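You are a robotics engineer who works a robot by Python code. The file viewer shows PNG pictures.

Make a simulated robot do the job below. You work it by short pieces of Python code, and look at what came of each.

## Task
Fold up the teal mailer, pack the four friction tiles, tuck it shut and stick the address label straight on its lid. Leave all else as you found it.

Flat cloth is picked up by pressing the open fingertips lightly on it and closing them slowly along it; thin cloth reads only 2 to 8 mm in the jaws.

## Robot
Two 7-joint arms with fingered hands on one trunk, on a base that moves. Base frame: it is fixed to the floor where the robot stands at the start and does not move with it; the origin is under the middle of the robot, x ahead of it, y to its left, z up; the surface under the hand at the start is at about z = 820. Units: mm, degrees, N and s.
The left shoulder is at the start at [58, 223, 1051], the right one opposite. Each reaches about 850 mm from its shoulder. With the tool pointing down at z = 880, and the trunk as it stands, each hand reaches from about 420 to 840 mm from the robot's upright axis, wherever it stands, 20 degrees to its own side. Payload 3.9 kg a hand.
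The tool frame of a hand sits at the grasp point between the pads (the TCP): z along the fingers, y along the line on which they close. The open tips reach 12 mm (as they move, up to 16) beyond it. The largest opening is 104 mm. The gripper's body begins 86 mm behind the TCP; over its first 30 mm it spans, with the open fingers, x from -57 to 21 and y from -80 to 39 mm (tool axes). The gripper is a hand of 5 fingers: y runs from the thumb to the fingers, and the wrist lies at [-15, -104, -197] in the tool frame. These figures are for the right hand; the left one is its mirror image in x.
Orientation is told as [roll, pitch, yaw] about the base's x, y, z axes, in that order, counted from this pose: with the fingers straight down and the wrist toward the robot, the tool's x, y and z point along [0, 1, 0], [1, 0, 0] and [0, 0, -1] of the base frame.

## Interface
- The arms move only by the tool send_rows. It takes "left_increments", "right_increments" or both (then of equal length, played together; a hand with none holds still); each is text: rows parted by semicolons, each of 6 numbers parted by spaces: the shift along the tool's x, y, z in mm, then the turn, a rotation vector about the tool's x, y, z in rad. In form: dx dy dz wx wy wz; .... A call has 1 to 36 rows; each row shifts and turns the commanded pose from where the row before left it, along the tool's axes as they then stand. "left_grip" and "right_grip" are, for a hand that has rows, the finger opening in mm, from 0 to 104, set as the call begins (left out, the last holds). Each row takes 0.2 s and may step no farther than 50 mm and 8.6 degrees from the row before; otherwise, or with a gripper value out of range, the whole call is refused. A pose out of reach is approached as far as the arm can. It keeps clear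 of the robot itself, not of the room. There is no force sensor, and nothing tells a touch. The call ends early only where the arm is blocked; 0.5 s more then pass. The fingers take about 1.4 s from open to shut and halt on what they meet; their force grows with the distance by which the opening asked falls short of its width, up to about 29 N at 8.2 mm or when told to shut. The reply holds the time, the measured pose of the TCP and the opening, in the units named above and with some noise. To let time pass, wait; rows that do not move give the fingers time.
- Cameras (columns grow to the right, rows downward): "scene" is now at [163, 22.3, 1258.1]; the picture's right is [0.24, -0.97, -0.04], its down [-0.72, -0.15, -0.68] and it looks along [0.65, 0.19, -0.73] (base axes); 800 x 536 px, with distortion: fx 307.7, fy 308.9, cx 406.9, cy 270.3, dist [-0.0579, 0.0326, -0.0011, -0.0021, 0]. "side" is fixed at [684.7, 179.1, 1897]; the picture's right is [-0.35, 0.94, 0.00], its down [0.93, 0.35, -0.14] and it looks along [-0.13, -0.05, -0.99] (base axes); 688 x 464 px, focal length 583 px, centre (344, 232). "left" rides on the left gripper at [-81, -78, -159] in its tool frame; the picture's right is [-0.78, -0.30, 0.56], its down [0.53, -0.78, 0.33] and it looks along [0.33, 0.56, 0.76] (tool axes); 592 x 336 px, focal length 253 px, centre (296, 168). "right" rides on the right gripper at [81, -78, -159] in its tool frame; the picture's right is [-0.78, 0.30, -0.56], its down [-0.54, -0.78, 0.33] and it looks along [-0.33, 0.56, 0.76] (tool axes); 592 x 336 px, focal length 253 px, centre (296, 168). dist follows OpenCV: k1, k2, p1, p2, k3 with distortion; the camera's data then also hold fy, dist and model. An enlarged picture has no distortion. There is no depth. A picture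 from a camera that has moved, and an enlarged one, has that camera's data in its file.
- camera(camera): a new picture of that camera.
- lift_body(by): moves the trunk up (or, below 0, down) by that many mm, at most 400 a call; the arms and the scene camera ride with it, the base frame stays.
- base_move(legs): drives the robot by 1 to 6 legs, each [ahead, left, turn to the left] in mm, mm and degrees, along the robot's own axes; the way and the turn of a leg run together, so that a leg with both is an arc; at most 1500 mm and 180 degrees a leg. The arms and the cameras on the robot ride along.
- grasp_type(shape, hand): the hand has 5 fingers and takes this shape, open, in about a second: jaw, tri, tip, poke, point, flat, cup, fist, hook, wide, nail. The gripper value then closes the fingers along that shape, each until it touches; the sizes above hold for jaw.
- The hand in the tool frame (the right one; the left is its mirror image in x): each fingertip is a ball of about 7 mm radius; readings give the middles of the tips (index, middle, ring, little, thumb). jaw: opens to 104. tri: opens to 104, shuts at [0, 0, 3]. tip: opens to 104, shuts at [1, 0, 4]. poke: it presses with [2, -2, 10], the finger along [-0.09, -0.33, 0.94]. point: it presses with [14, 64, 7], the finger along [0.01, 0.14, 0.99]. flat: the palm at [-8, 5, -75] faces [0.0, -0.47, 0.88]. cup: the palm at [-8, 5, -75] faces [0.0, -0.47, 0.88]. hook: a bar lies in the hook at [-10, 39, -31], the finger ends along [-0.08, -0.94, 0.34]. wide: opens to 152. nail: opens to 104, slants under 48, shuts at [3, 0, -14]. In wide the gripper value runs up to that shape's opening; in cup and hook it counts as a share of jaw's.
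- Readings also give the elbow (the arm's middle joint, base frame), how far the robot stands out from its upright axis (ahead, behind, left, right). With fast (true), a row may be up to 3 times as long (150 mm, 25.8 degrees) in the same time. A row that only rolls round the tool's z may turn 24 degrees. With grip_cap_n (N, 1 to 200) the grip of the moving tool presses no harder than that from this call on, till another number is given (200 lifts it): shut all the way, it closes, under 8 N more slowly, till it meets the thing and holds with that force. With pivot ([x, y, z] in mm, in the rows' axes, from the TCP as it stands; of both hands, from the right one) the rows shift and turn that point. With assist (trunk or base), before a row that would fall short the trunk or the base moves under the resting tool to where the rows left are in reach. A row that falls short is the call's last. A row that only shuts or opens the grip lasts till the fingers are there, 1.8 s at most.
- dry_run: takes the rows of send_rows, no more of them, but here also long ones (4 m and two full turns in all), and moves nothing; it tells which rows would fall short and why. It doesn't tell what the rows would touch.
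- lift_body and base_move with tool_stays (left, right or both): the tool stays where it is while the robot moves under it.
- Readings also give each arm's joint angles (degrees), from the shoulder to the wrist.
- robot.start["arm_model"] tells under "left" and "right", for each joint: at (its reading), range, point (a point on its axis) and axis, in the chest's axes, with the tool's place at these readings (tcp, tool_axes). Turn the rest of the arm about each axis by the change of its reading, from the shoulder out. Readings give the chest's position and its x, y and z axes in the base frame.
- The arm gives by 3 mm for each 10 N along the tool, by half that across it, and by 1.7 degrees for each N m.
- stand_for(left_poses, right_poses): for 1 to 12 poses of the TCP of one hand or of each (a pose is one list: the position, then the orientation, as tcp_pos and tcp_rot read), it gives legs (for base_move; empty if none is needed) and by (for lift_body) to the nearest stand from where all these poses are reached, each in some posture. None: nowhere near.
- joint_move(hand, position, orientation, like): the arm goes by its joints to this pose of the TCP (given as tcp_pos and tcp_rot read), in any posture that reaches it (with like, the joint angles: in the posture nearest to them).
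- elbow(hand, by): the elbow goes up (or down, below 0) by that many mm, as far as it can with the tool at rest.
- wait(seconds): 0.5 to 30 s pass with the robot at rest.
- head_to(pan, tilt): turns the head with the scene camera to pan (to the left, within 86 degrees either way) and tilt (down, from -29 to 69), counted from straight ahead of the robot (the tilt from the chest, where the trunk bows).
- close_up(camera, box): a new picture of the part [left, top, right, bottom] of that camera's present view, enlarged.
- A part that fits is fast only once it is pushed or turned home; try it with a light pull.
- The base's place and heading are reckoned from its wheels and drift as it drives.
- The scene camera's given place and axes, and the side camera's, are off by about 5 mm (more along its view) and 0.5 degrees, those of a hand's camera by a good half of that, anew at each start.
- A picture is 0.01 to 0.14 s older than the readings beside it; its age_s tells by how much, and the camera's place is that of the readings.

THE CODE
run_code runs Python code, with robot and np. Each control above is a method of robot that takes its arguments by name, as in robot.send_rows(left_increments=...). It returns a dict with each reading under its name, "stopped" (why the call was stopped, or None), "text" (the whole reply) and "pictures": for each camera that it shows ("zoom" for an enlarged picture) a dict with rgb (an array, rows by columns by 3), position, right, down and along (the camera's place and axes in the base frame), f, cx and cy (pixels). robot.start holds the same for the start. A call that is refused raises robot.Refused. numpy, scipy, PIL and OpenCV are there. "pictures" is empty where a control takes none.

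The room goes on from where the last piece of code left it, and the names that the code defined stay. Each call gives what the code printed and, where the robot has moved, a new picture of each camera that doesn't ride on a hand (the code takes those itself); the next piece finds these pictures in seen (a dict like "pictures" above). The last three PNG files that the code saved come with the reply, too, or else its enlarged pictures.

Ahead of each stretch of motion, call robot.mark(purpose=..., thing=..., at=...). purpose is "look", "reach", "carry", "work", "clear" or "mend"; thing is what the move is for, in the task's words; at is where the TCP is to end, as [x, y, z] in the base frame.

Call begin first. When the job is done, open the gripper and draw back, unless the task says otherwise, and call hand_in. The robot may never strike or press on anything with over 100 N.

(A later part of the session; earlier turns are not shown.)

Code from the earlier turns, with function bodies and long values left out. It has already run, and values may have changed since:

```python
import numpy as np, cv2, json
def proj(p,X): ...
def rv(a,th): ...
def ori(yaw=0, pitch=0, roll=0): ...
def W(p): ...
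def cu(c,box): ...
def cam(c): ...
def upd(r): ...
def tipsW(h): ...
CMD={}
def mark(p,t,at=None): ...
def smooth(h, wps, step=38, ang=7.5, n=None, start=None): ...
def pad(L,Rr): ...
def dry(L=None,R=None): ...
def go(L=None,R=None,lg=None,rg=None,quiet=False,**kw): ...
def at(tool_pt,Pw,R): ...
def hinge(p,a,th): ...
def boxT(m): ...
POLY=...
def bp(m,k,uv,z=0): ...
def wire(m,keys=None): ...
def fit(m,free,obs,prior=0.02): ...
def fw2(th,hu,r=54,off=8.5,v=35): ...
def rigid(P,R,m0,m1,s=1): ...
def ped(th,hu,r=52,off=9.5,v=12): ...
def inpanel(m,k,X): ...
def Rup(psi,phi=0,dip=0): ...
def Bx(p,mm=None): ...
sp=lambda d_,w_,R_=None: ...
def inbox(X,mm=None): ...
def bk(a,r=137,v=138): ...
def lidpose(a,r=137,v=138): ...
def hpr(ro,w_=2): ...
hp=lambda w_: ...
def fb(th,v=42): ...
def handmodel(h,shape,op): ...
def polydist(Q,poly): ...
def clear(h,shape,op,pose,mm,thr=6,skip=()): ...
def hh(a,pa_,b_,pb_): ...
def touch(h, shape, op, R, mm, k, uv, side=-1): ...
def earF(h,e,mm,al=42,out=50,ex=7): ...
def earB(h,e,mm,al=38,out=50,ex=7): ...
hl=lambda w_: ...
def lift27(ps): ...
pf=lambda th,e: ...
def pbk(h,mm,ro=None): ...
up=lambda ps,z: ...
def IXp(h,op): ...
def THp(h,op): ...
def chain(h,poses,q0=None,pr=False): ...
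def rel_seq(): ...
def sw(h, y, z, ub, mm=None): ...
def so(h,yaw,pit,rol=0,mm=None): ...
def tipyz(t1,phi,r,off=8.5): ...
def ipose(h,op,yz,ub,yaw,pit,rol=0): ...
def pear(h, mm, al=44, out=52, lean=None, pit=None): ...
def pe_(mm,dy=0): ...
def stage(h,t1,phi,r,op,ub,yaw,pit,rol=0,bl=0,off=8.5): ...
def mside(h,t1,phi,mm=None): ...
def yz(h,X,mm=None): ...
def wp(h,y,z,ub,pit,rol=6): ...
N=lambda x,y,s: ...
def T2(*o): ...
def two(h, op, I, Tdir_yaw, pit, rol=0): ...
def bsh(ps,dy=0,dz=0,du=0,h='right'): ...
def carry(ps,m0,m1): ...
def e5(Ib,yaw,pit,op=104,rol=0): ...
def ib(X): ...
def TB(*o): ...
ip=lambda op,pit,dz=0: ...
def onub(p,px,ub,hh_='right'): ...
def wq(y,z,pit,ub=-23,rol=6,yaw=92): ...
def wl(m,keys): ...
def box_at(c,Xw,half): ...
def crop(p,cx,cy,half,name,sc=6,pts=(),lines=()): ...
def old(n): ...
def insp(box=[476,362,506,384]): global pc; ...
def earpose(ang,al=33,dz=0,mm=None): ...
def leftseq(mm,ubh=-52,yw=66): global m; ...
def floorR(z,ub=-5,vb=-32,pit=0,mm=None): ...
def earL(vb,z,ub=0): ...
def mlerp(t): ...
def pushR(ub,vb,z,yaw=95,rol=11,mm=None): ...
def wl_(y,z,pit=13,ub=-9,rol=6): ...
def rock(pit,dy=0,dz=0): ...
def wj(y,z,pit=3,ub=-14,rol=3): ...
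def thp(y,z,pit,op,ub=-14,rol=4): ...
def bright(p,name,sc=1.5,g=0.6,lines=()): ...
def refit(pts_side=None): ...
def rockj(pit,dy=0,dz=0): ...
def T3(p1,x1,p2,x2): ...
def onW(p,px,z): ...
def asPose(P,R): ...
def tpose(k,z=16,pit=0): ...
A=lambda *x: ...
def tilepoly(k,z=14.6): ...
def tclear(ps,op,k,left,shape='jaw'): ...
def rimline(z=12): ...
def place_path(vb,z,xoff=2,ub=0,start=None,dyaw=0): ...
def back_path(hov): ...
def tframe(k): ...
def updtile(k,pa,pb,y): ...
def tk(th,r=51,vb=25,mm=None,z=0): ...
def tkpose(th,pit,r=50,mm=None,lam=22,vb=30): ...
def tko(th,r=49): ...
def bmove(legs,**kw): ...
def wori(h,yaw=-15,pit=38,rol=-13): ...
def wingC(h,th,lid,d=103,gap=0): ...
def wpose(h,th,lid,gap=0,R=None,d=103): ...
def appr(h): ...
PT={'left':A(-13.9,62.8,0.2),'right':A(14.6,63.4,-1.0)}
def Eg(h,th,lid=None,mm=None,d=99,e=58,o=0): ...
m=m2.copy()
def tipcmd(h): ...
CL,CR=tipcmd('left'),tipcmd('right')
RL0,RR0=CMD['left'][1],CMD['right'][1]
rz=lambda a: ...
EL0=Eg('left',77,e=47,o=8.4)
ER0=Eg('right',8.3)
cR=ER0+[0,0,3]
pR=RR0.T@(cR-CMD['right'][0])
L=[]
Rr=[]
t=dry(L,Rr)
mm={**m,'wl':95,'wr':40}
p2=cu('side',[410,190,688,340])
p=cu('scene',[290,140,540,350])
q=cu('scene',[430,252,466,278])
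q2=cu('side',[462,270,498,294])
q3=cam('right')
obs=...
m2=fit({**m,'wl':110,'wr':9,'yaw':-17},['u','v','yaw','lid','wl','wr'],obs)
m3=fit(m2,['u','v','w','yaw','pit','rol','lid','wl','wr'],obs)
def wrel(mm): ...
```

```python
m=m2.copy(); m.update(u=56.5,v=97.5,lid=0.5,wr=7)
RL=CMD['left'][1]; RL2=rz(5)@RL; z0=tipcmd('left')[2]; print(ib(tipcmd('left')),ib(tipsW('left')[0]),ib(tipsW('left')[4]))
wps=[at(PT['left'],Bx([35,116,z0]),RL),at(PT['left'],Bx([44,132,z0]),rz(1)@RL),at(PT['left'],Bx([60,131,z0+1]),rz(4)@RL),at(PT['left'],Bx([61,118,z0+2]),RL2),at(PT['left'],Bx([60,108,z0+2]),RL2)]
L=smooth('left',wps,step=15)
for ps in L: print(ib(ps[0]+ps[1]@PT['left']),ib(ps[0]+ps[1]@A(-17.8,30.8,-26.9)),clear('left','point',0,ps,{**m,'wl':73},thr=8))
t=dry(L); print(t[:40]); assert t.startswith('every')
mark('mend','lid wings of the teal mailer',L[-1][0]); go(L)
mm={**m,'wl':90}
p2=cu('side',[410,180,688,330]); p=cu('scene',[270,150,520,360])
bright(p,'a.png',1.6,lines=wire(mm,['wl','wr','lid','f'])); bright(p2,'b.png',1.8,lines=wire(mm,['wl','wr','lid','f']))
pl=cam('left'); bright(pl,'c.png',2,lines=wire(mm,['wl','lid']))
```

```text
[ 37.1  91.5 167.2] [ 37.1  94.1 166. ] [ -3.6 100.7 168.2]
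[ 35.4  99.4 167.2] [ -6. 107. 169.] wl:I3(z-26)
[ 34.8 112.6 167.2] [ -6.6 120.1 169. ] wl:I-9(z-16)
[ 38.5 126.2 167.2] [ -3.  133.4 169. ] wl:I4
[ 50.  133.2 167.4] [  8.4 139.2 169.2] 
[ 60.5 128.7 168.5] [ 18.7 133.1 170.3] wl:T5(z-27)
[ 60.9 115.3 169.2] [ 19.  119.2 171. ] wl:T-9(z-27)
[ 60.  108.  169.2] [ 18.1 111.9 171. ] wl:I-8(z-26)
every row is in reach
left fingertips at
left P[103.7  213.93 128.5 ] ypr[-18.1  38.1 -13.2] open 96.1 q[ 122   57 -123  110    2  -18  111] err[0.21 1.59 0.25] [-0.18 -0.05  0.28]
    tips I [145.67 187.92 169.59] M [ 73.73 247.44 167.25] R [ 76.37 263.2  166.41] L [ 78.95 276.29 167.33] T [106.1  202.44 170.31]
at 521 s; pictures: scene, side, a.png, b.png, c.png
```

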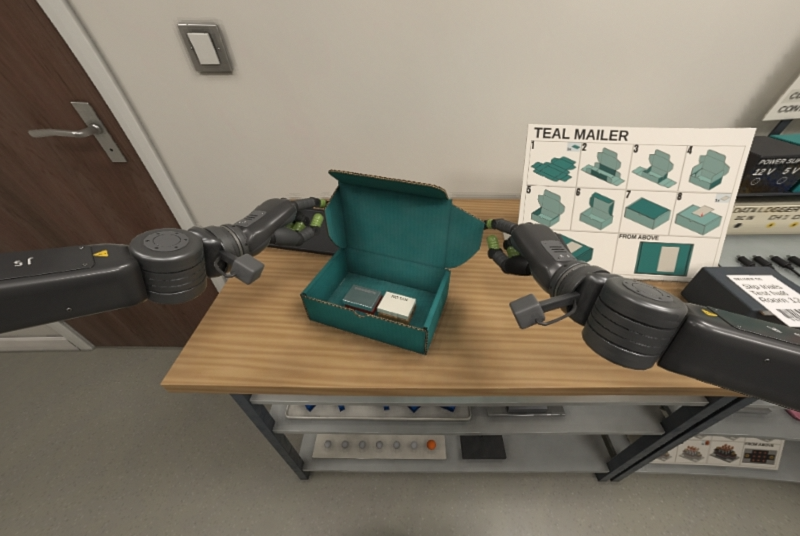

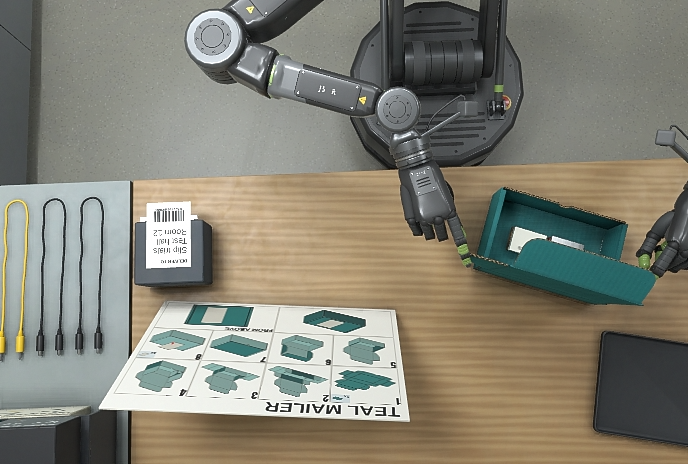

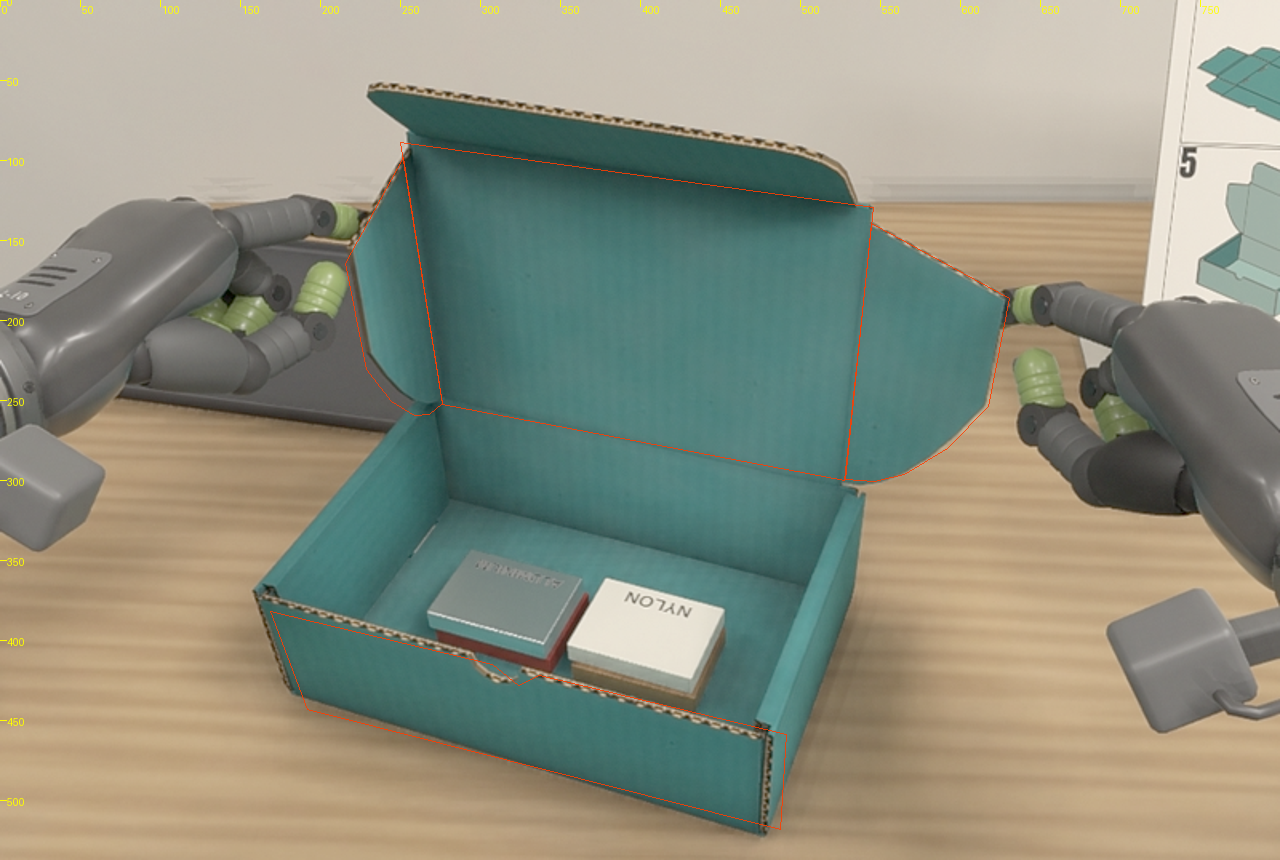

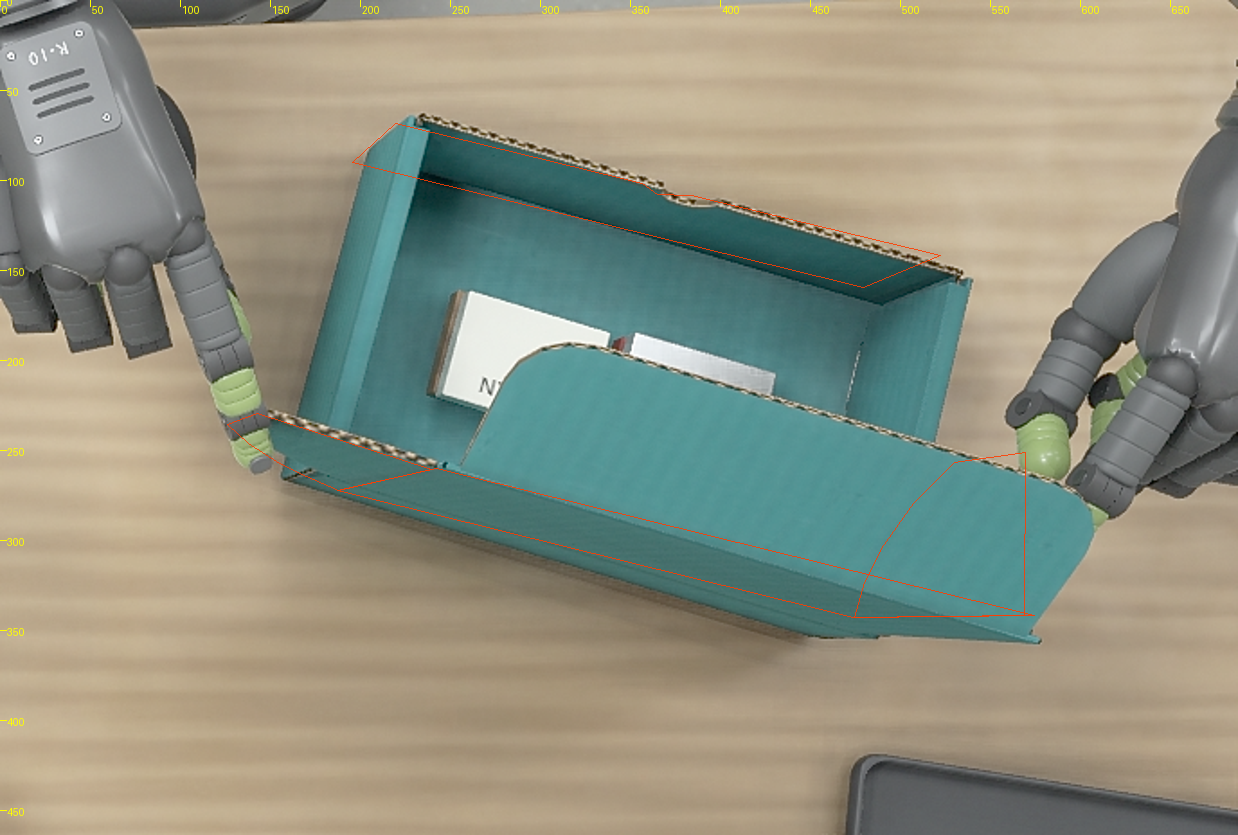

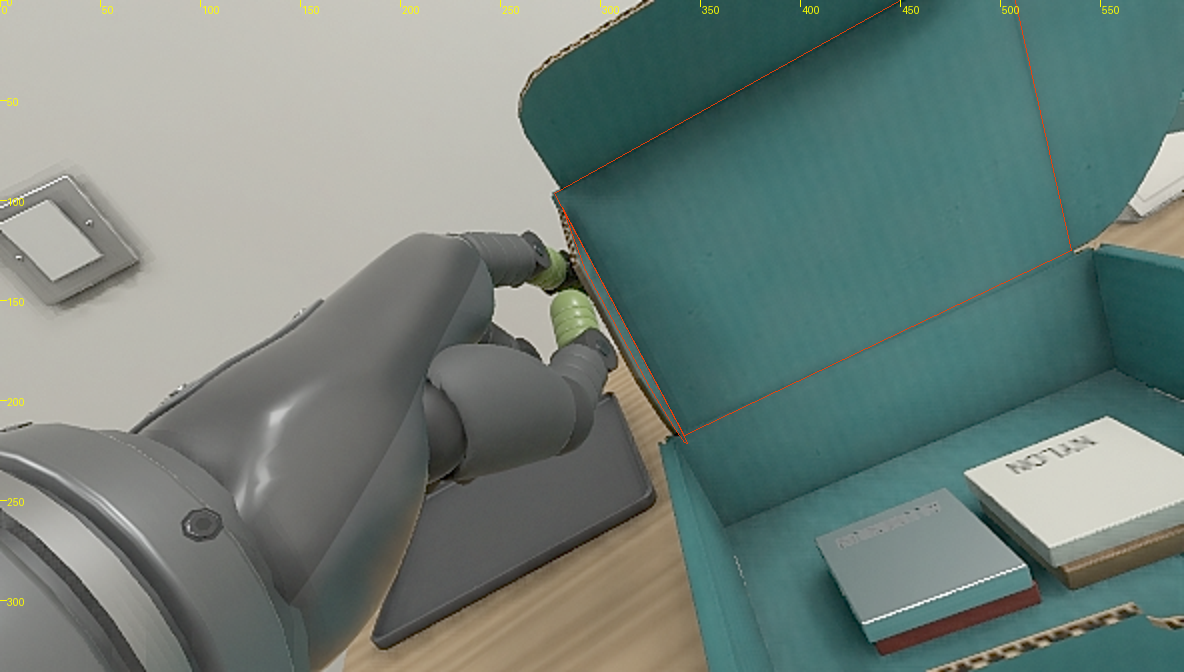

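```python
obs=[(p,'lid',(279,102),A(408,132)/1.6),(p,'lid',(279,-102),A(873,208)/1.6),(p,'wl',(252,160),A(350,251)/1.6),(p,'wl',(200,160),A(369,353)/1.6),(p,'wr',(252,-160),A(1008,298)/1.6),(p,'wr',(200,-160),A(989,406)/1.6),(p,'lid',(140,-102),A(843,484)/1.6),(p,'f',(-139,-110),A(764,733)/1.6),(p,'f',(-139,110),A(263,597)/1.6),(p,'base',(-72,112.5),A(291,692)/1.6),(p,'base',(-72,-112.5),A(764,834)/1.6),
(p2,'f',(-139,110),A(962,274)/1.8),(p2,'f',(-139,-110),A(420,119)/1.8),(p2,'wr',(252,-160),A(269,414)/1.8),(p2,'lid',(279,102),A(1040,641)/1.8),(p2,'lid',(279,-102),A(443,466)/1.8),(p2,'base',(72,-112.5),A(282,478)/1.8)]
m2=fit({**m,'wl':88,'yaw':-19},['u','v','yaw','lid','wl','wr'],obs)
m3=fit(m2,['u','v','w','yaw','pit','rol','lid','wl','wr'],obs); wrel(m2); wrel(m3)
q2=cu('side',[455,245,500,280]); bright(q2,'b.png',1.5)
```

```text
{'u': 59.0, 'v': 102.1, 'yaw': -19.0, 'lid': -0.7, 'wl': 91.6, 'wr': 2.7} res [0.51 1.42 0.34 1.68 0.71 1.62 1.62 1.9  0.73 1.47 0.28 1.59 0.35 2.78 2.15 0.54 2.02]
{'u': 57.8, 'v': 101.9, 'w': 2.7, 'yaw': -18.9, 'pit': 0.6, 'rol': -0.0, 'lid': -0.1, 'wl': 91.7, 'wr': 3.1} res [0.28 1.3  0.74 1.34 0.6  1.17 1.15 0.59 1.66 0.66 0.37 0.61 0.94 2.74 1.89 0.5  0.92]
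left I d,e,o [99.7 23.7  8. ]; left T d,e,o [98.8 65.8 10. ]; right I d,e,o [97.5 56.1 10.4]; right T d,e,o [ 97.5  77.3 -25.1]; 
left I d,e,o [98.8 23.1  8.5]; left T d,e,o [97.9 65.2 10.7]; right I d,e,o [96.6 55.6 10.9]; right T d,e,o [ 96.6  77.  -24.5];
at 521 s; pictures: b.png
```

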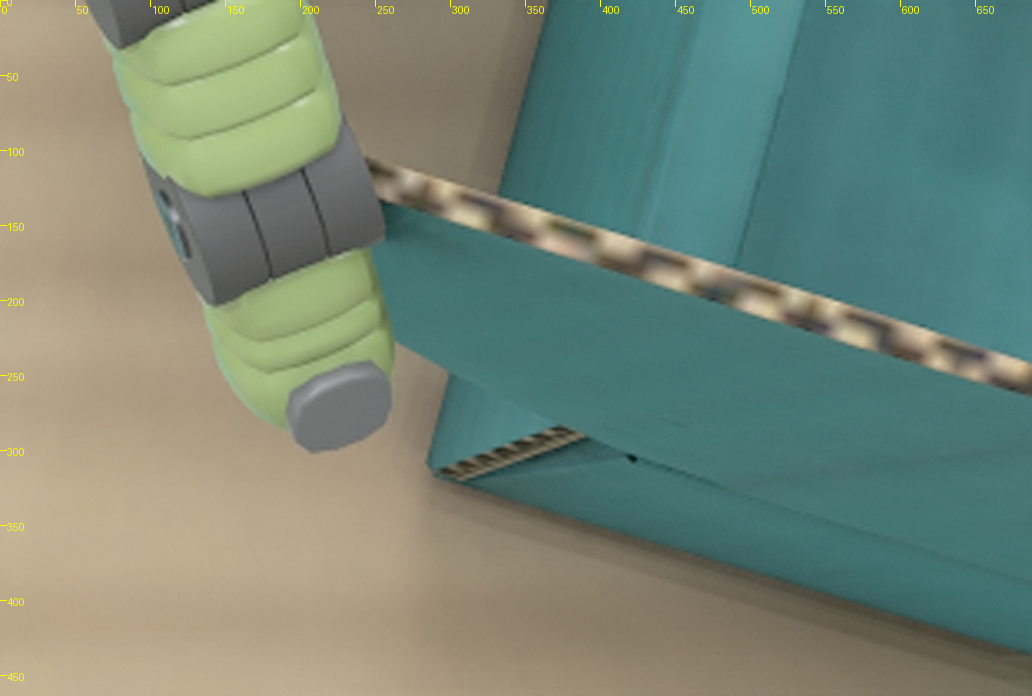

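```python
m=m2.copy(); m.update(u=58.5,v=102,lid=-0.4,wr=3)
dB=lambda *x:rz(m['yaw'])@A(*x)
PL,RL=CMD['left']; cR=Eg('right',3,d=103); RR0=CMD['right'][1]; pR=RR0.T@(cR-CMD['right'][0])
L=[(PL+dB(0,-dv,0),RL) for dv in (4,7,9,10)]
Rr=[at(pR,cR+dB(-du,dv,-dz),rz(a)@RR0) for du,dv,dz,a in [(0,3,3,0),(2,6,6,-1.5),(6,8,7,-3.5),(11,9.5,7,-6)]]
t=dry(L,Rr); print(t[:40]); assert t.startswith('every')
mark('work','lid wings of the teal mailer',Rr[-1][0]); go(L,Rr)
p2=cu('side',[410,180,688,330]); p=cu('scene',[270,150,520,360]); p2=cu('side',[410,180,688,330])
bright(p,'a.png',1.6,lines=wire(m,['wl','wr','lid','f'])); bright(p2,'b.png',1.8,lines=wire(m,['wl','wr','lid','f']))
```

```text
every row is in reach
left fingertips at
left P[100.25 205.19 126.4 ] ypr[-17.8  38.2 -13.3] open 96.1 q[ 122   57 -122  110    2  -20  111] err[ 0.01  2.31 -1.85] [-0.29 -0.12  0.51]
    tips I [140.41 178.69 167.28] M [ 70.09 238.64 165.05] R [ 72.66 254.41 164.18] L [ 75.19 267.51 165.08] T [102.63 193.78 168.24]
right P[ 36.37 -78.64 119.5 ] ypr[-0.2 38.3 13.6] open 0.0 q[ 84  53 -79 132   9 -70  90] err[ 2.61 -0.89 -0.31] [ 0.47 -0.3  -0.33]
    tips I [ 83.76 -65.41 161.68] M [  -3.2  -101.57  157.24] R [  -6.22 -117.21  156.63] L [  -6.1  -130.18  157.88] T [ 41.94 -68.6  162.5 ]
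at 523 s; pictures: scene, side, a.png, b.png
```

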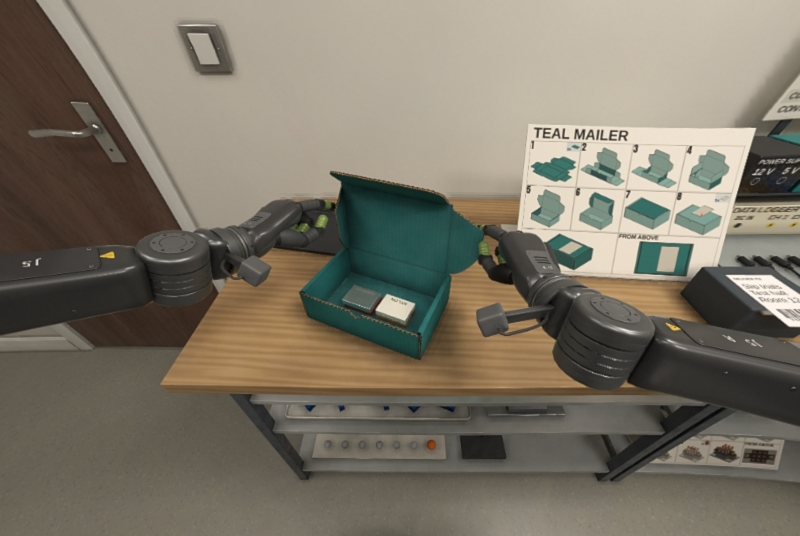

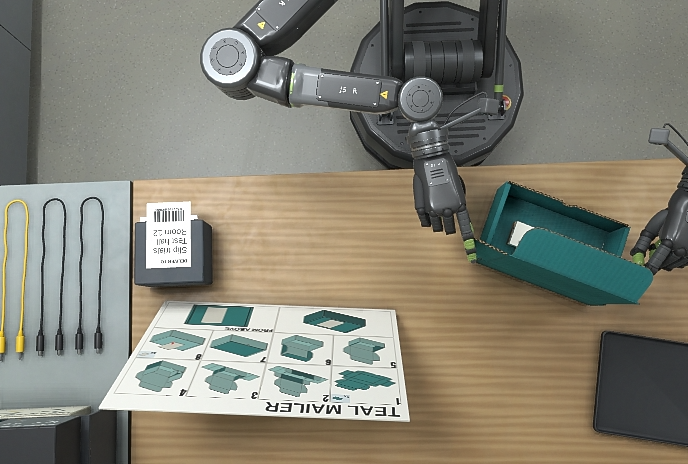

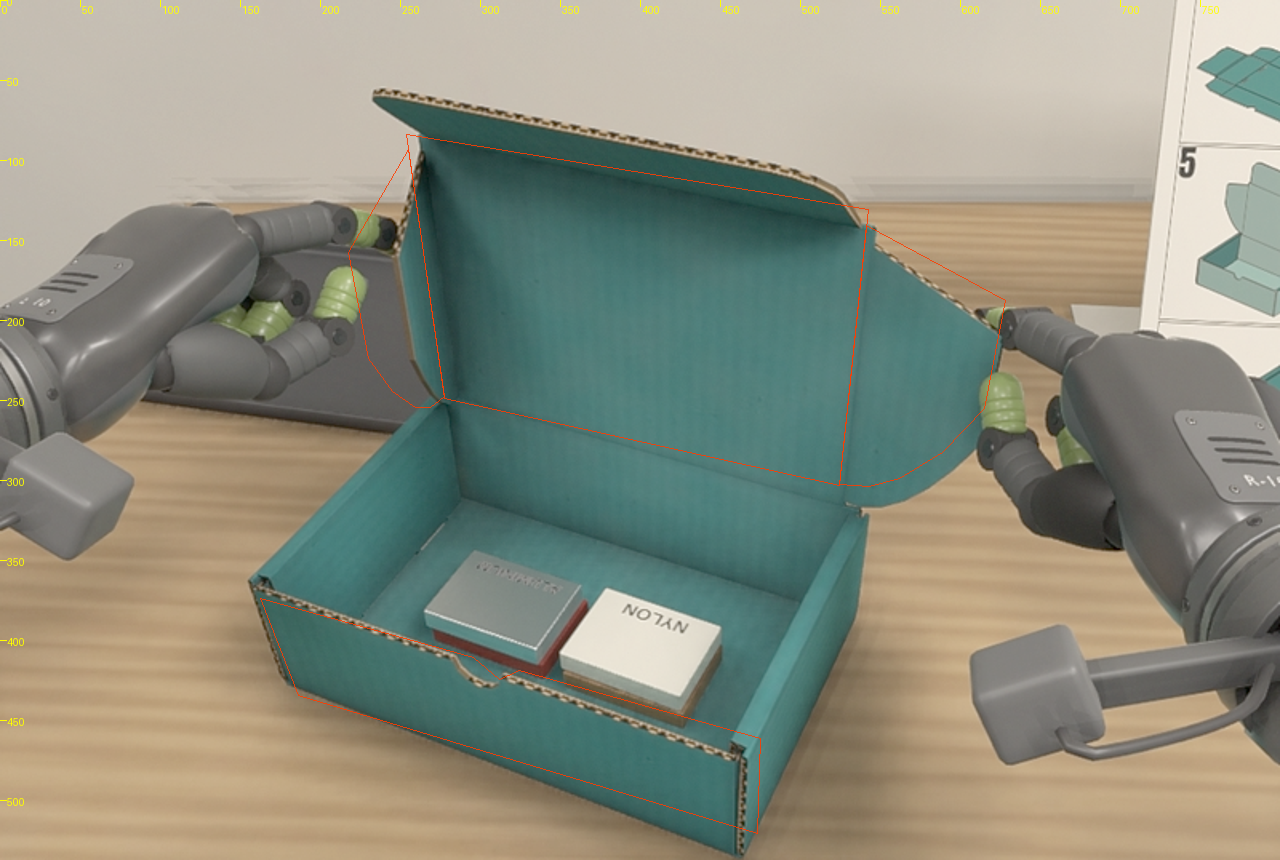

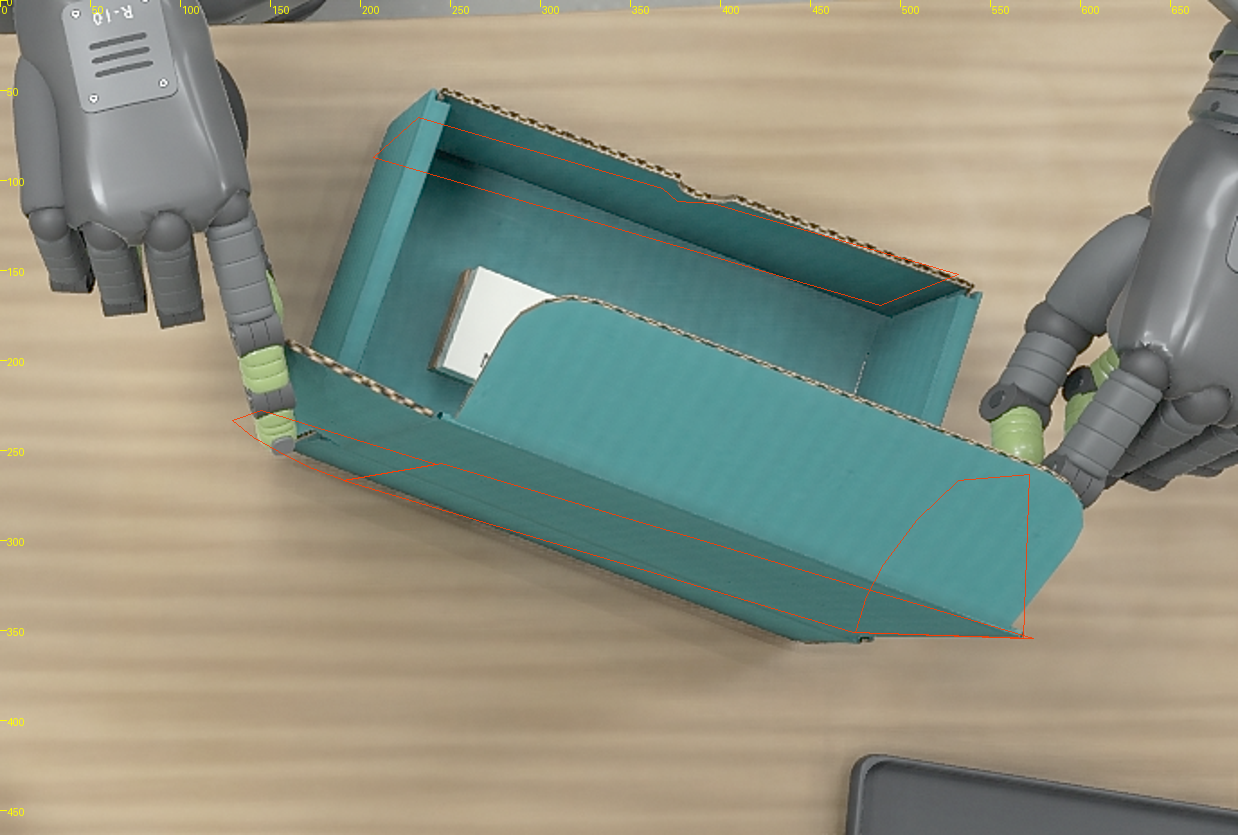

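```python
obs=[(p,'lid',(279,-102),A(876,229)/1.6),(p,'wl',(252,160),A(398,252)/1.6),(p,'wl',(200,160),A(412,360)/1.6),(p,'wr',(252,-160),A(1001,331)/1.6),(p,'lid',(140,-102),A(847,505)/1.6),(p,'f',(-139,-110),A(738,756)/1.6),(p,'f',(-139,110),A(260,588)/1.6),(p,'base',(-72,112.5),A(288,686)/1.6),(p,'base',(-72,-112.5),A(742,856)/1.6),(p,'t',(340,79),A(392,94)/1.6),
(p2,'f',(-139,110),A(973,288)/1.8),(p2,'f',(-139,-110),A(442,92)/1.8),(p2,'wr',(252,-160),A(287,342)/1.8),(p2,'lid',(279,102),A(1022,633)/1.8),(p2,'lid',(279,-102),A(438,416)/1.8)]
m=fit({**m,'wl':112,'yaw':-23},['u','v','yaw','lid','wl','wr','t'],obs); m['t']=50
def tkp(th,pit,r=45,vb=-15,lam=24,mm=None):
    mm=mm or m; return at([2,0,3.5],bp({**mm,'t':th},'t',(279+r,vb)),ori(mm['yaw'],pit)@rv([0,1,0],-lam))
PL,RL=CMD['left']; hv=tkp(50,48,r=100,vb=15)
wl=[(PL+dB(-2,28,1),RL),(PL+dB(-22,50,22),RL),(PL+dB(-62,20,95),hv[1]),hv]
PR,RR0=CMD['right']; wr=[(PR+dB(0,-20,2),RR0),(PR+A(15,-55,6),ori(10,38,13)),(PR+A(45,-85,8),ori(15,38,13))]
L=smooth('left',wl,step=34); Rr=smooth('right',wr,n=len(L))
for a,b_ in zip(L,Rr): print(ib(a[0]+a[1]@PT['left']),clear('left','point',0,a,{**m,'wl':72},thr=12),'|',clear('right','point',0,b_,m,thr=12))
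print(clear('left','tri',104,hv,{**m,'wl':72},thr=25))
g=tkp(50,48); t=dry(L+smooth('left',[g],start=hv),Rr); print(t[:40]); assert t.startswith('every')
```

```text
{'u': 54.6, 'v': 103.7, 'yaw': -23.1, 'lid': 0.2, 'wl': 110.3, 'wr': 11.1, 't': 49.4} res [1.27 2.35 1.45 1.74 1.89 1.15 2.1  0.62 0.42 1.33 1.42 0.98 5.32 2.33 1.95]
[ 52.  118.3 169.6] wl:I-4(z-26) | wr:I-1(z-30)
[ 37.3 145.  180.5]  | wr:I9(z-21)
[ 20.  144.6 206.5]  | 
[ -3.6 130.8 239.4]  | 
[-20.  118.1 268.8]  | 
[-17.2 107.5 286.9]  | 
[ -7.8  86.9 302.4]  | 
[  6.4  57.9 315.3]  | 
[ 25.1  22.9 324.2]  | 
[ 37.3   1.8 327.1]  | 

every row is in reach
left fingertips at
at 523 s; pictures: scene, side
```

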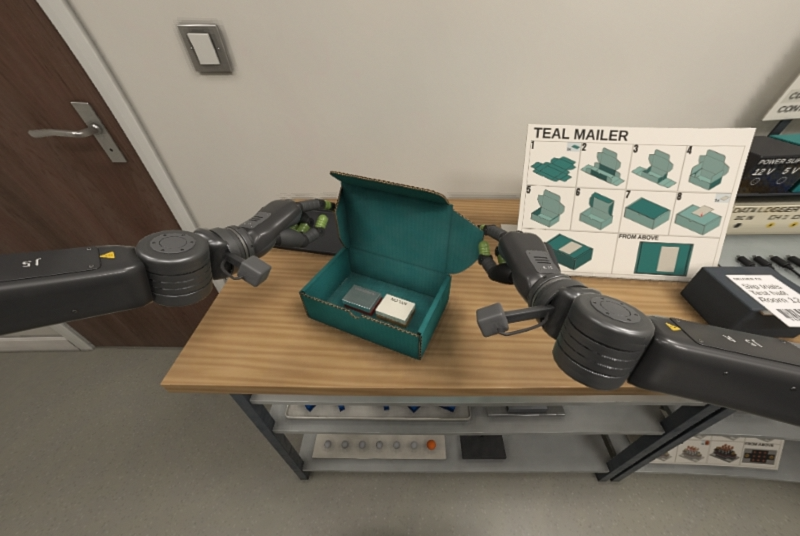

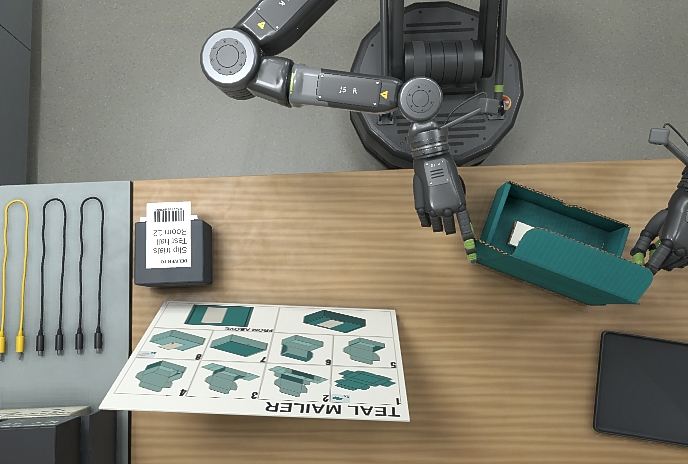

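```python
q=cu('scene',[432,262,468,288]); bright(q,'a.png',1.3,lines=wire(m,['wr']))
q3=cam('right'); px=proj(q3,W(bp(m,'wr',(141,-108))))[0]; q3=cu('right',[px[0]-40,px[1]-24,px[0]+40,px[1]+24]); bright(q3,'c.png',1.8)
```

```text
at 523 s; pictures: a.png, c.png
```

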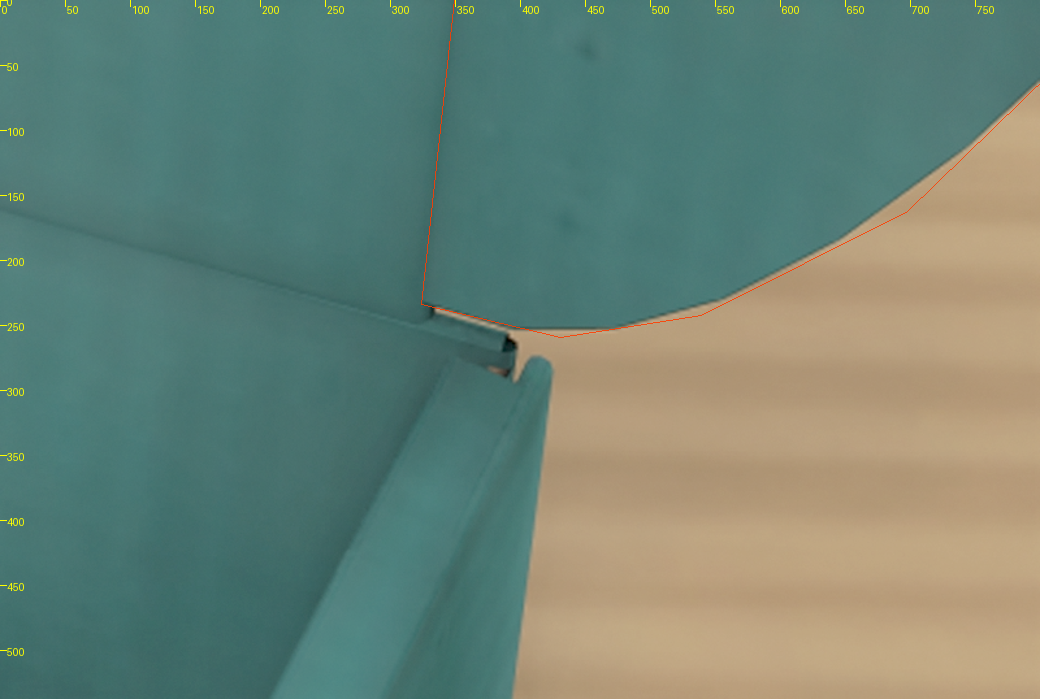

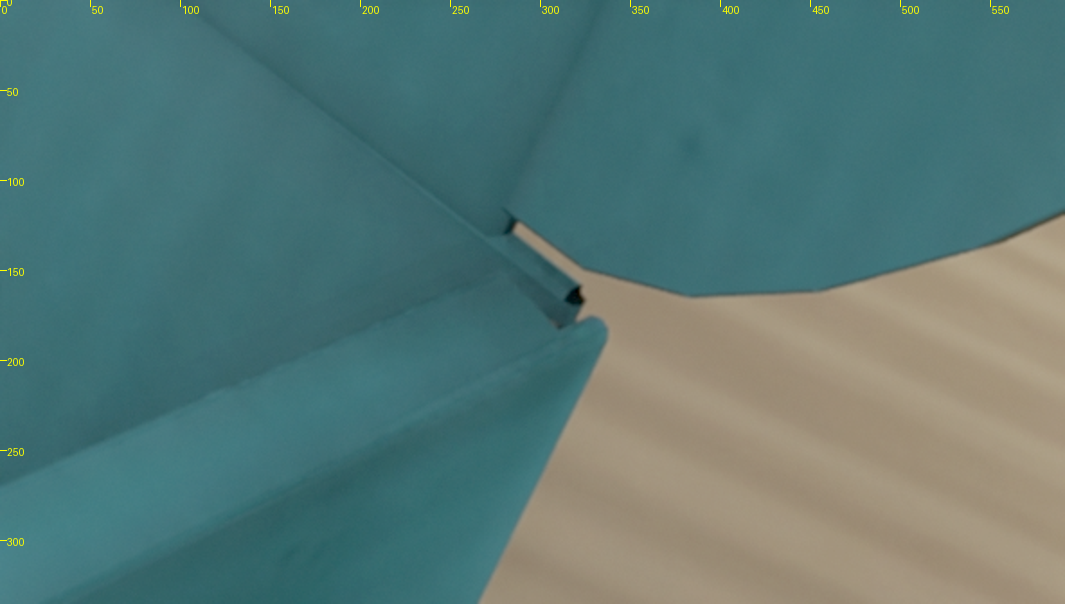

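```python
PL,RL=CMD['left']; PR,RR0=CMD['right']
ax=tipsW('left')[0]-Eg('right',11); ax[2]=0; ax/=np.linalg.norm(ax); print(ax)
L=[(PL-ax*s,RL) for s in (2,4,5.5,6,6)]; Rr=[(PR+ax*s+dB(-s*0.5,0,0),RR0) for s in (2,4,5.5,6,6)]
go(L,Rr)
p2=cu('side',[410,180,688,330]); p=cu('scene',[270,150,520,360]); p2=cu('side',[410,180,688,330])
bright(p,'a.png',1.6,lines=wire(m,['wl','wr','lid','f'])); bright(p2,'b.png',1.8,lines=wire(m,['wl','wr','lid','f']))
```

```text
[0.34 0.94 0.  ]
left P[ 99.64 197.3  128.8 ] ypr[-18.1  38.1 -13.2] open 0.2 q[ 122   56 -122  111    2  -21  111] err[1.42 0.07 0.55] [-0.18 -0.05  0.28]
    tips I [140.37 169.54 170.53] M [ 69.67 230.81 167.55] R [ 72.31 246.57 166.71] L [ 74.89 259.66 167.63] T [102.04 185.81 170.61]
right P[ 34.06 -71.48 118.5 ] ypr[ 0.1 38.2 13.3] open 95.9 q[ 86  51 -81 132   9 -71  91] err[ 1.05 -0.57 -1.31] [ 0.24 -0.2  -0.21]
    tips I [ 79.81 -58.74 157.68] M [ -5.4  -94.34 156.4 ] R [  -8.38 -109.99  155.86] L [  -8.24 -122.96  157.16] T [ 39.42 -60.15 161.31]
at 524 s; pictures: scene, side, a.png, b.png
```

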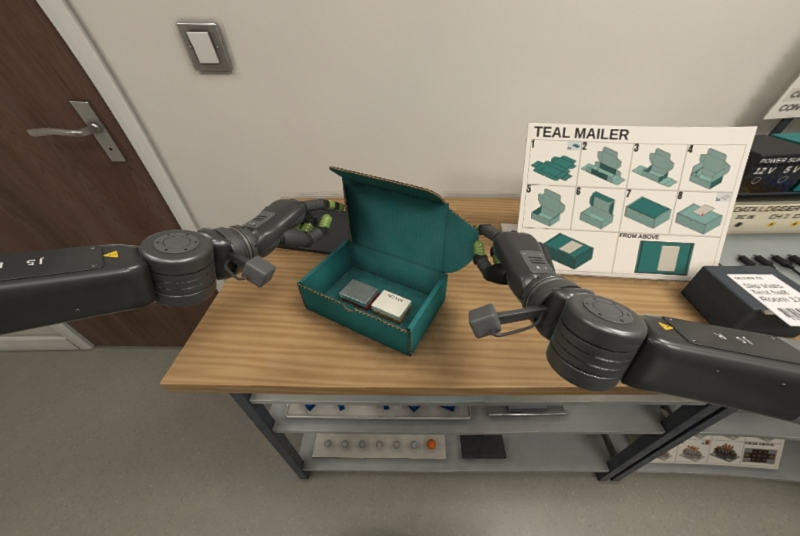

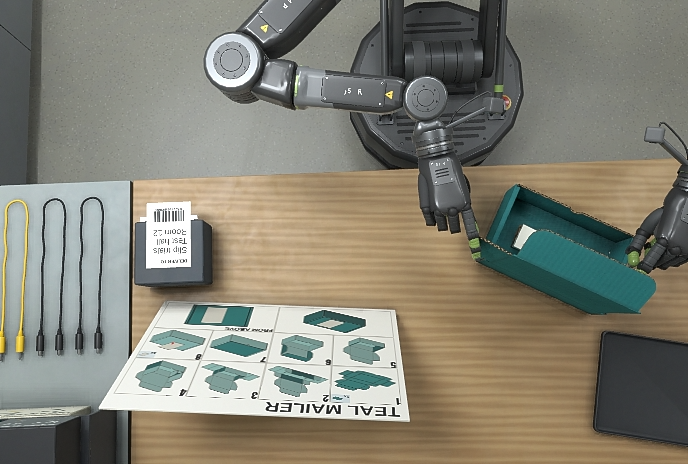

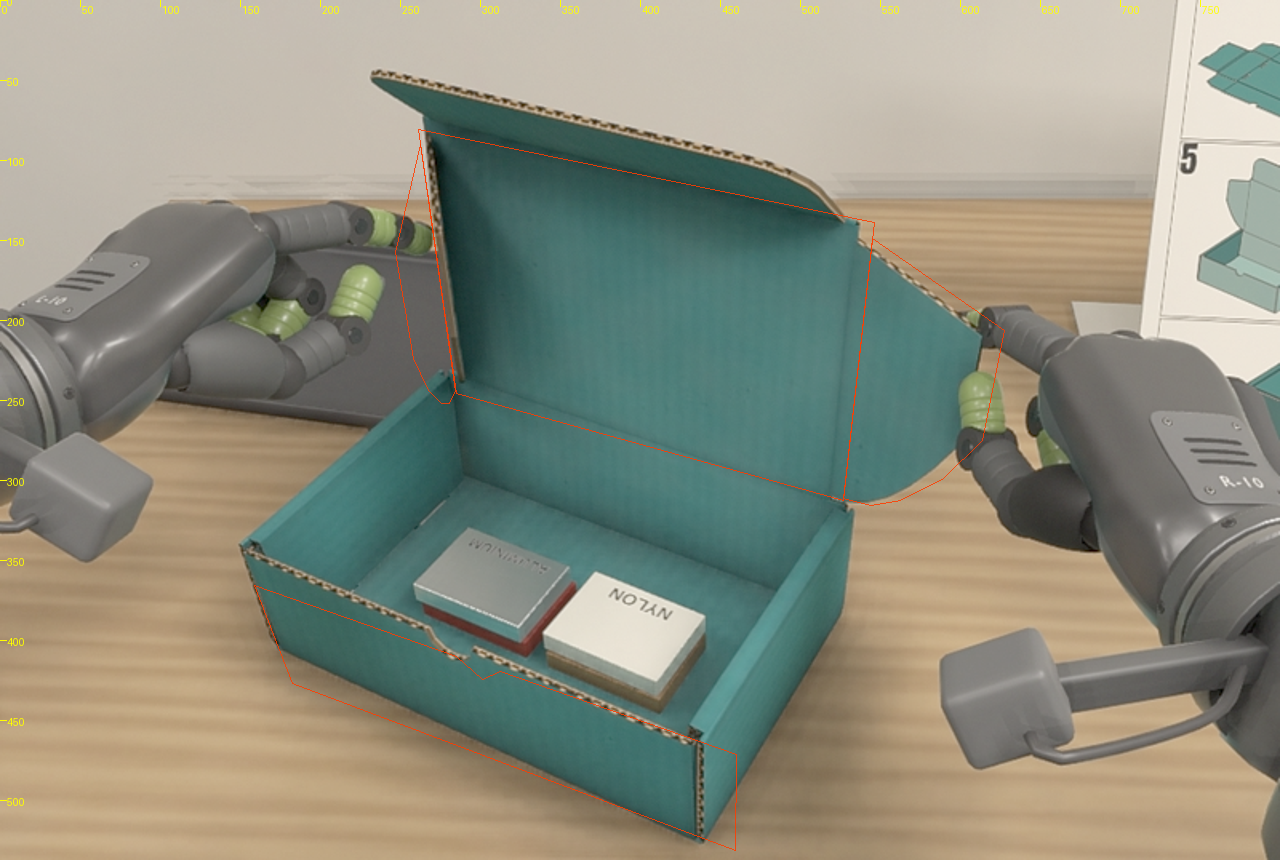

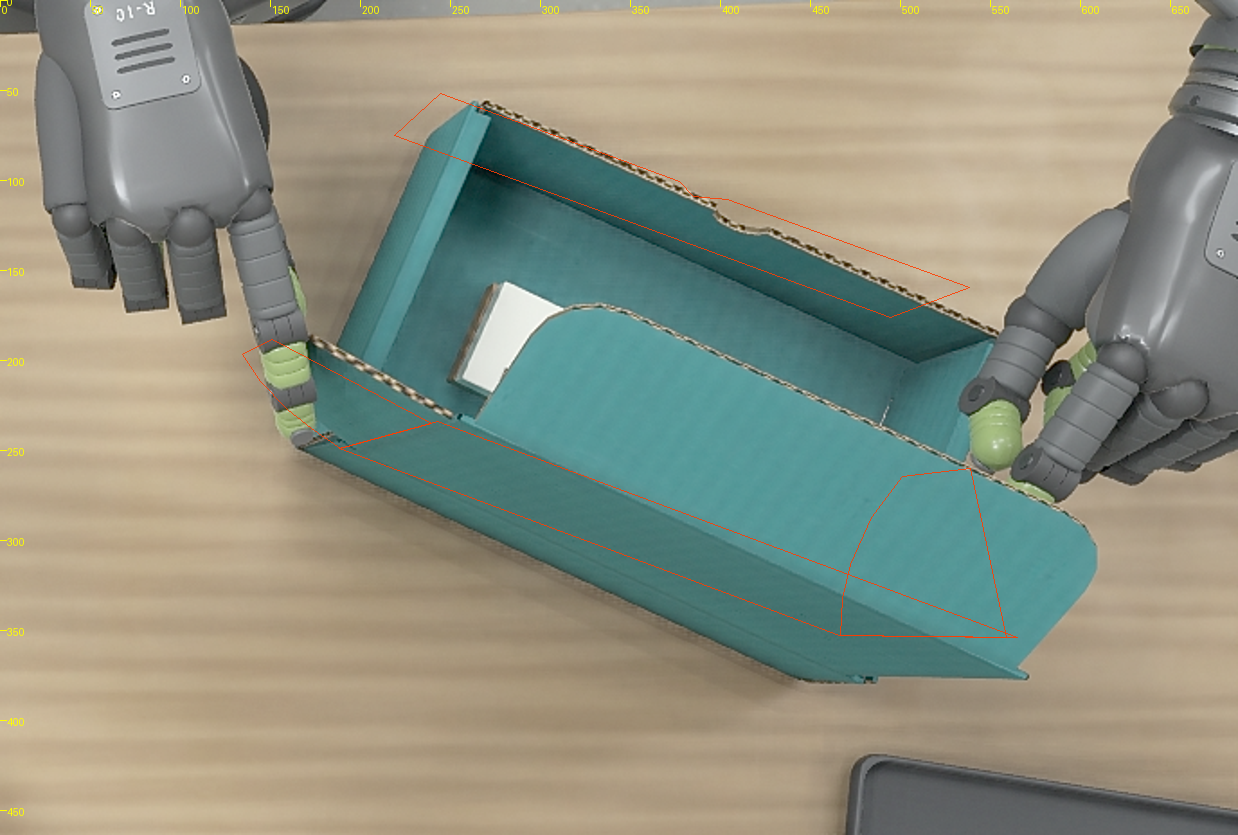

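```python
obs=[(p,'lid',(279,-102),A(859,223)/1.6),(p,'wl',(252,160),A(441,261)/1.6),(p,'wl',(200,160),A(456,366)/1.6),(p,'wr',(252,-160),A(981,334)/1.6),(p,'lid',(140,-102),A(836,500)/1.6),(p,'f',(-139,-110),A(695,741)/1.6),(p,'f',(-139,110),A(251,553)/1.6),(p,'base',(-72,112.5),A(277,648)/1.6),(p,'base',(-72,-112.5),A(703,841)/1.6),(p,'t',(340,79),A(392,77)/1.6),
(p2,'f',(-139,-110),A(481,105)/1.8),(p2,'wr',(252,-160),A(310,339)/1.8),(p2,'lid',(279,102),A(1027,676)/1.8),(p2,'lid',(279,-102),A(457,418)/1.8),(p2,'base',(72,-112.5),A(299,446)/1.8)]
m=fit({**m,'wl':127,'yaw':-28},['u','v','yaw','lid','wl','wr','t'],obs); m['t']=50; wrel(m)
PL,RL=CMD['left']; hv=tkp(50,48,r=100,vb=15,lam=20)
wl=[(PL+dB(0,30,1),RL),(PL+dB(-14,56,14),RL),(PL+dB(-52,34,90),hv[1]),hv]
PR,RR0=CMD['right']; wr=[(PR+dB(0,-20,2),RR0),(PR+A(15,-60,6),ori(10,38,13)),(PR+A(45,-95,8),ori(15,38,13))]
L=smooth('left',wl,step=34); Rr=smooth('right',wr,n=len(L))
for a,b_ in zip(L,Rr): print(ib(a[0]+a[1]@PT['left']),clear('left','point',0,a,{**m,'wl':80},thr=12),'|',clear('right','point',0,b_,m,thr=12))
print(clear('left','tri',104,hv,{**m,'wl':80},thr=25))
g=tkp(50,48,lam=20); t=dry(L+smooth('left',[g],start=hv),Rr); print(t[:40]); assert t.startswith('every')
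mark('mend','tuck flap of the teal mailer',hv[0]); go(L,Rr); upd(robot.grasp_type(shape='tri',hand='left'))
p2=cu('side',[410,180,688,330]); p=cu('scene',[270,150,520,360]); pl=cam('left')
bright(p,'a.png',1.6,lines=wire(m,['wr','lid','f','t'])); bright(p2,'b.png',1.8,lines=wire(m,['wr','lid','f','t'])); bright(pl,'c.png',2,lines=wire(m,['wr','lid','f','t']))
```

```text
{'u': 64.7, 'v': 111.3, 'yaw': -27.1, 'lid': 1.2, 'wl': 130.8, 'wr': 9.7, 't': 49.0} res [ 0.98 10.07 11.24  1.01  2.68  0.78  2.4   1.48  0.19  3.85  0.23  5.91  1.36  0.13  3.24]
left I d,e,o [101.3  35.8  10.2]; left T d,e,o [101.1  69.2  35.1]; right I d,e,o [88.8 39.1 23.3]; right T d,e,o [92.2 64.4 -8.2]; 
[ 42.3 104.  169.6] wl:I-5(z-16) | wr:I1(z-30)
[ 29.8 134.5 176.2]  | wr:I11(z-21)
[ 19.3 137.3 198. ]  | 
[ -3.2 124.3 232. ]  | 
[-21.4 113.5 263.4]  | 
[-19.7 106.9 282.3]  | 
[-10.1  88.1 298.6]  | 
[  4.7  59.2 312.2]  | 
[ 23.2  23.1 321.9]  | 
[ 34.4   1.2 325.2]  | 

every row is in reach
left fingertips at
left P[ 67.13 125.38 274.8 ] ypr[-26.8  47.9 -20. ] open 0.2 q[ 133   54 -116  111   10  -10  113] err[-0.32 -0.59 -0.64] [0.05 0.09 0.3 ]
    tips I [ 95.41  96.3  325.05] M [ 42.06 170.35 304.32] R [ 48.44 184.81 301.82] L [ 53.95 196.99 301.4 ] T [ 62.27 120.4  317.67]
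right P[  79.43 -165.62  126.4 ] ypr[15.1 38.  12.9] open 0.0 q[ 91  69 -83 116  31 -26  68] err[ 1.41  0.3  -1.41] [-0.08 -0.02  0.04]
    tips I [ 121.88 -139.77  167.98] M [  47.16 -197.53  164.57] R [  48.26 -213.43  164.12] L [  51.71 -225.92  165.49] T [  82.67 -154.23  169.27]
at 528 s; pictures: scene, side, a.png, b.png, c.png
```

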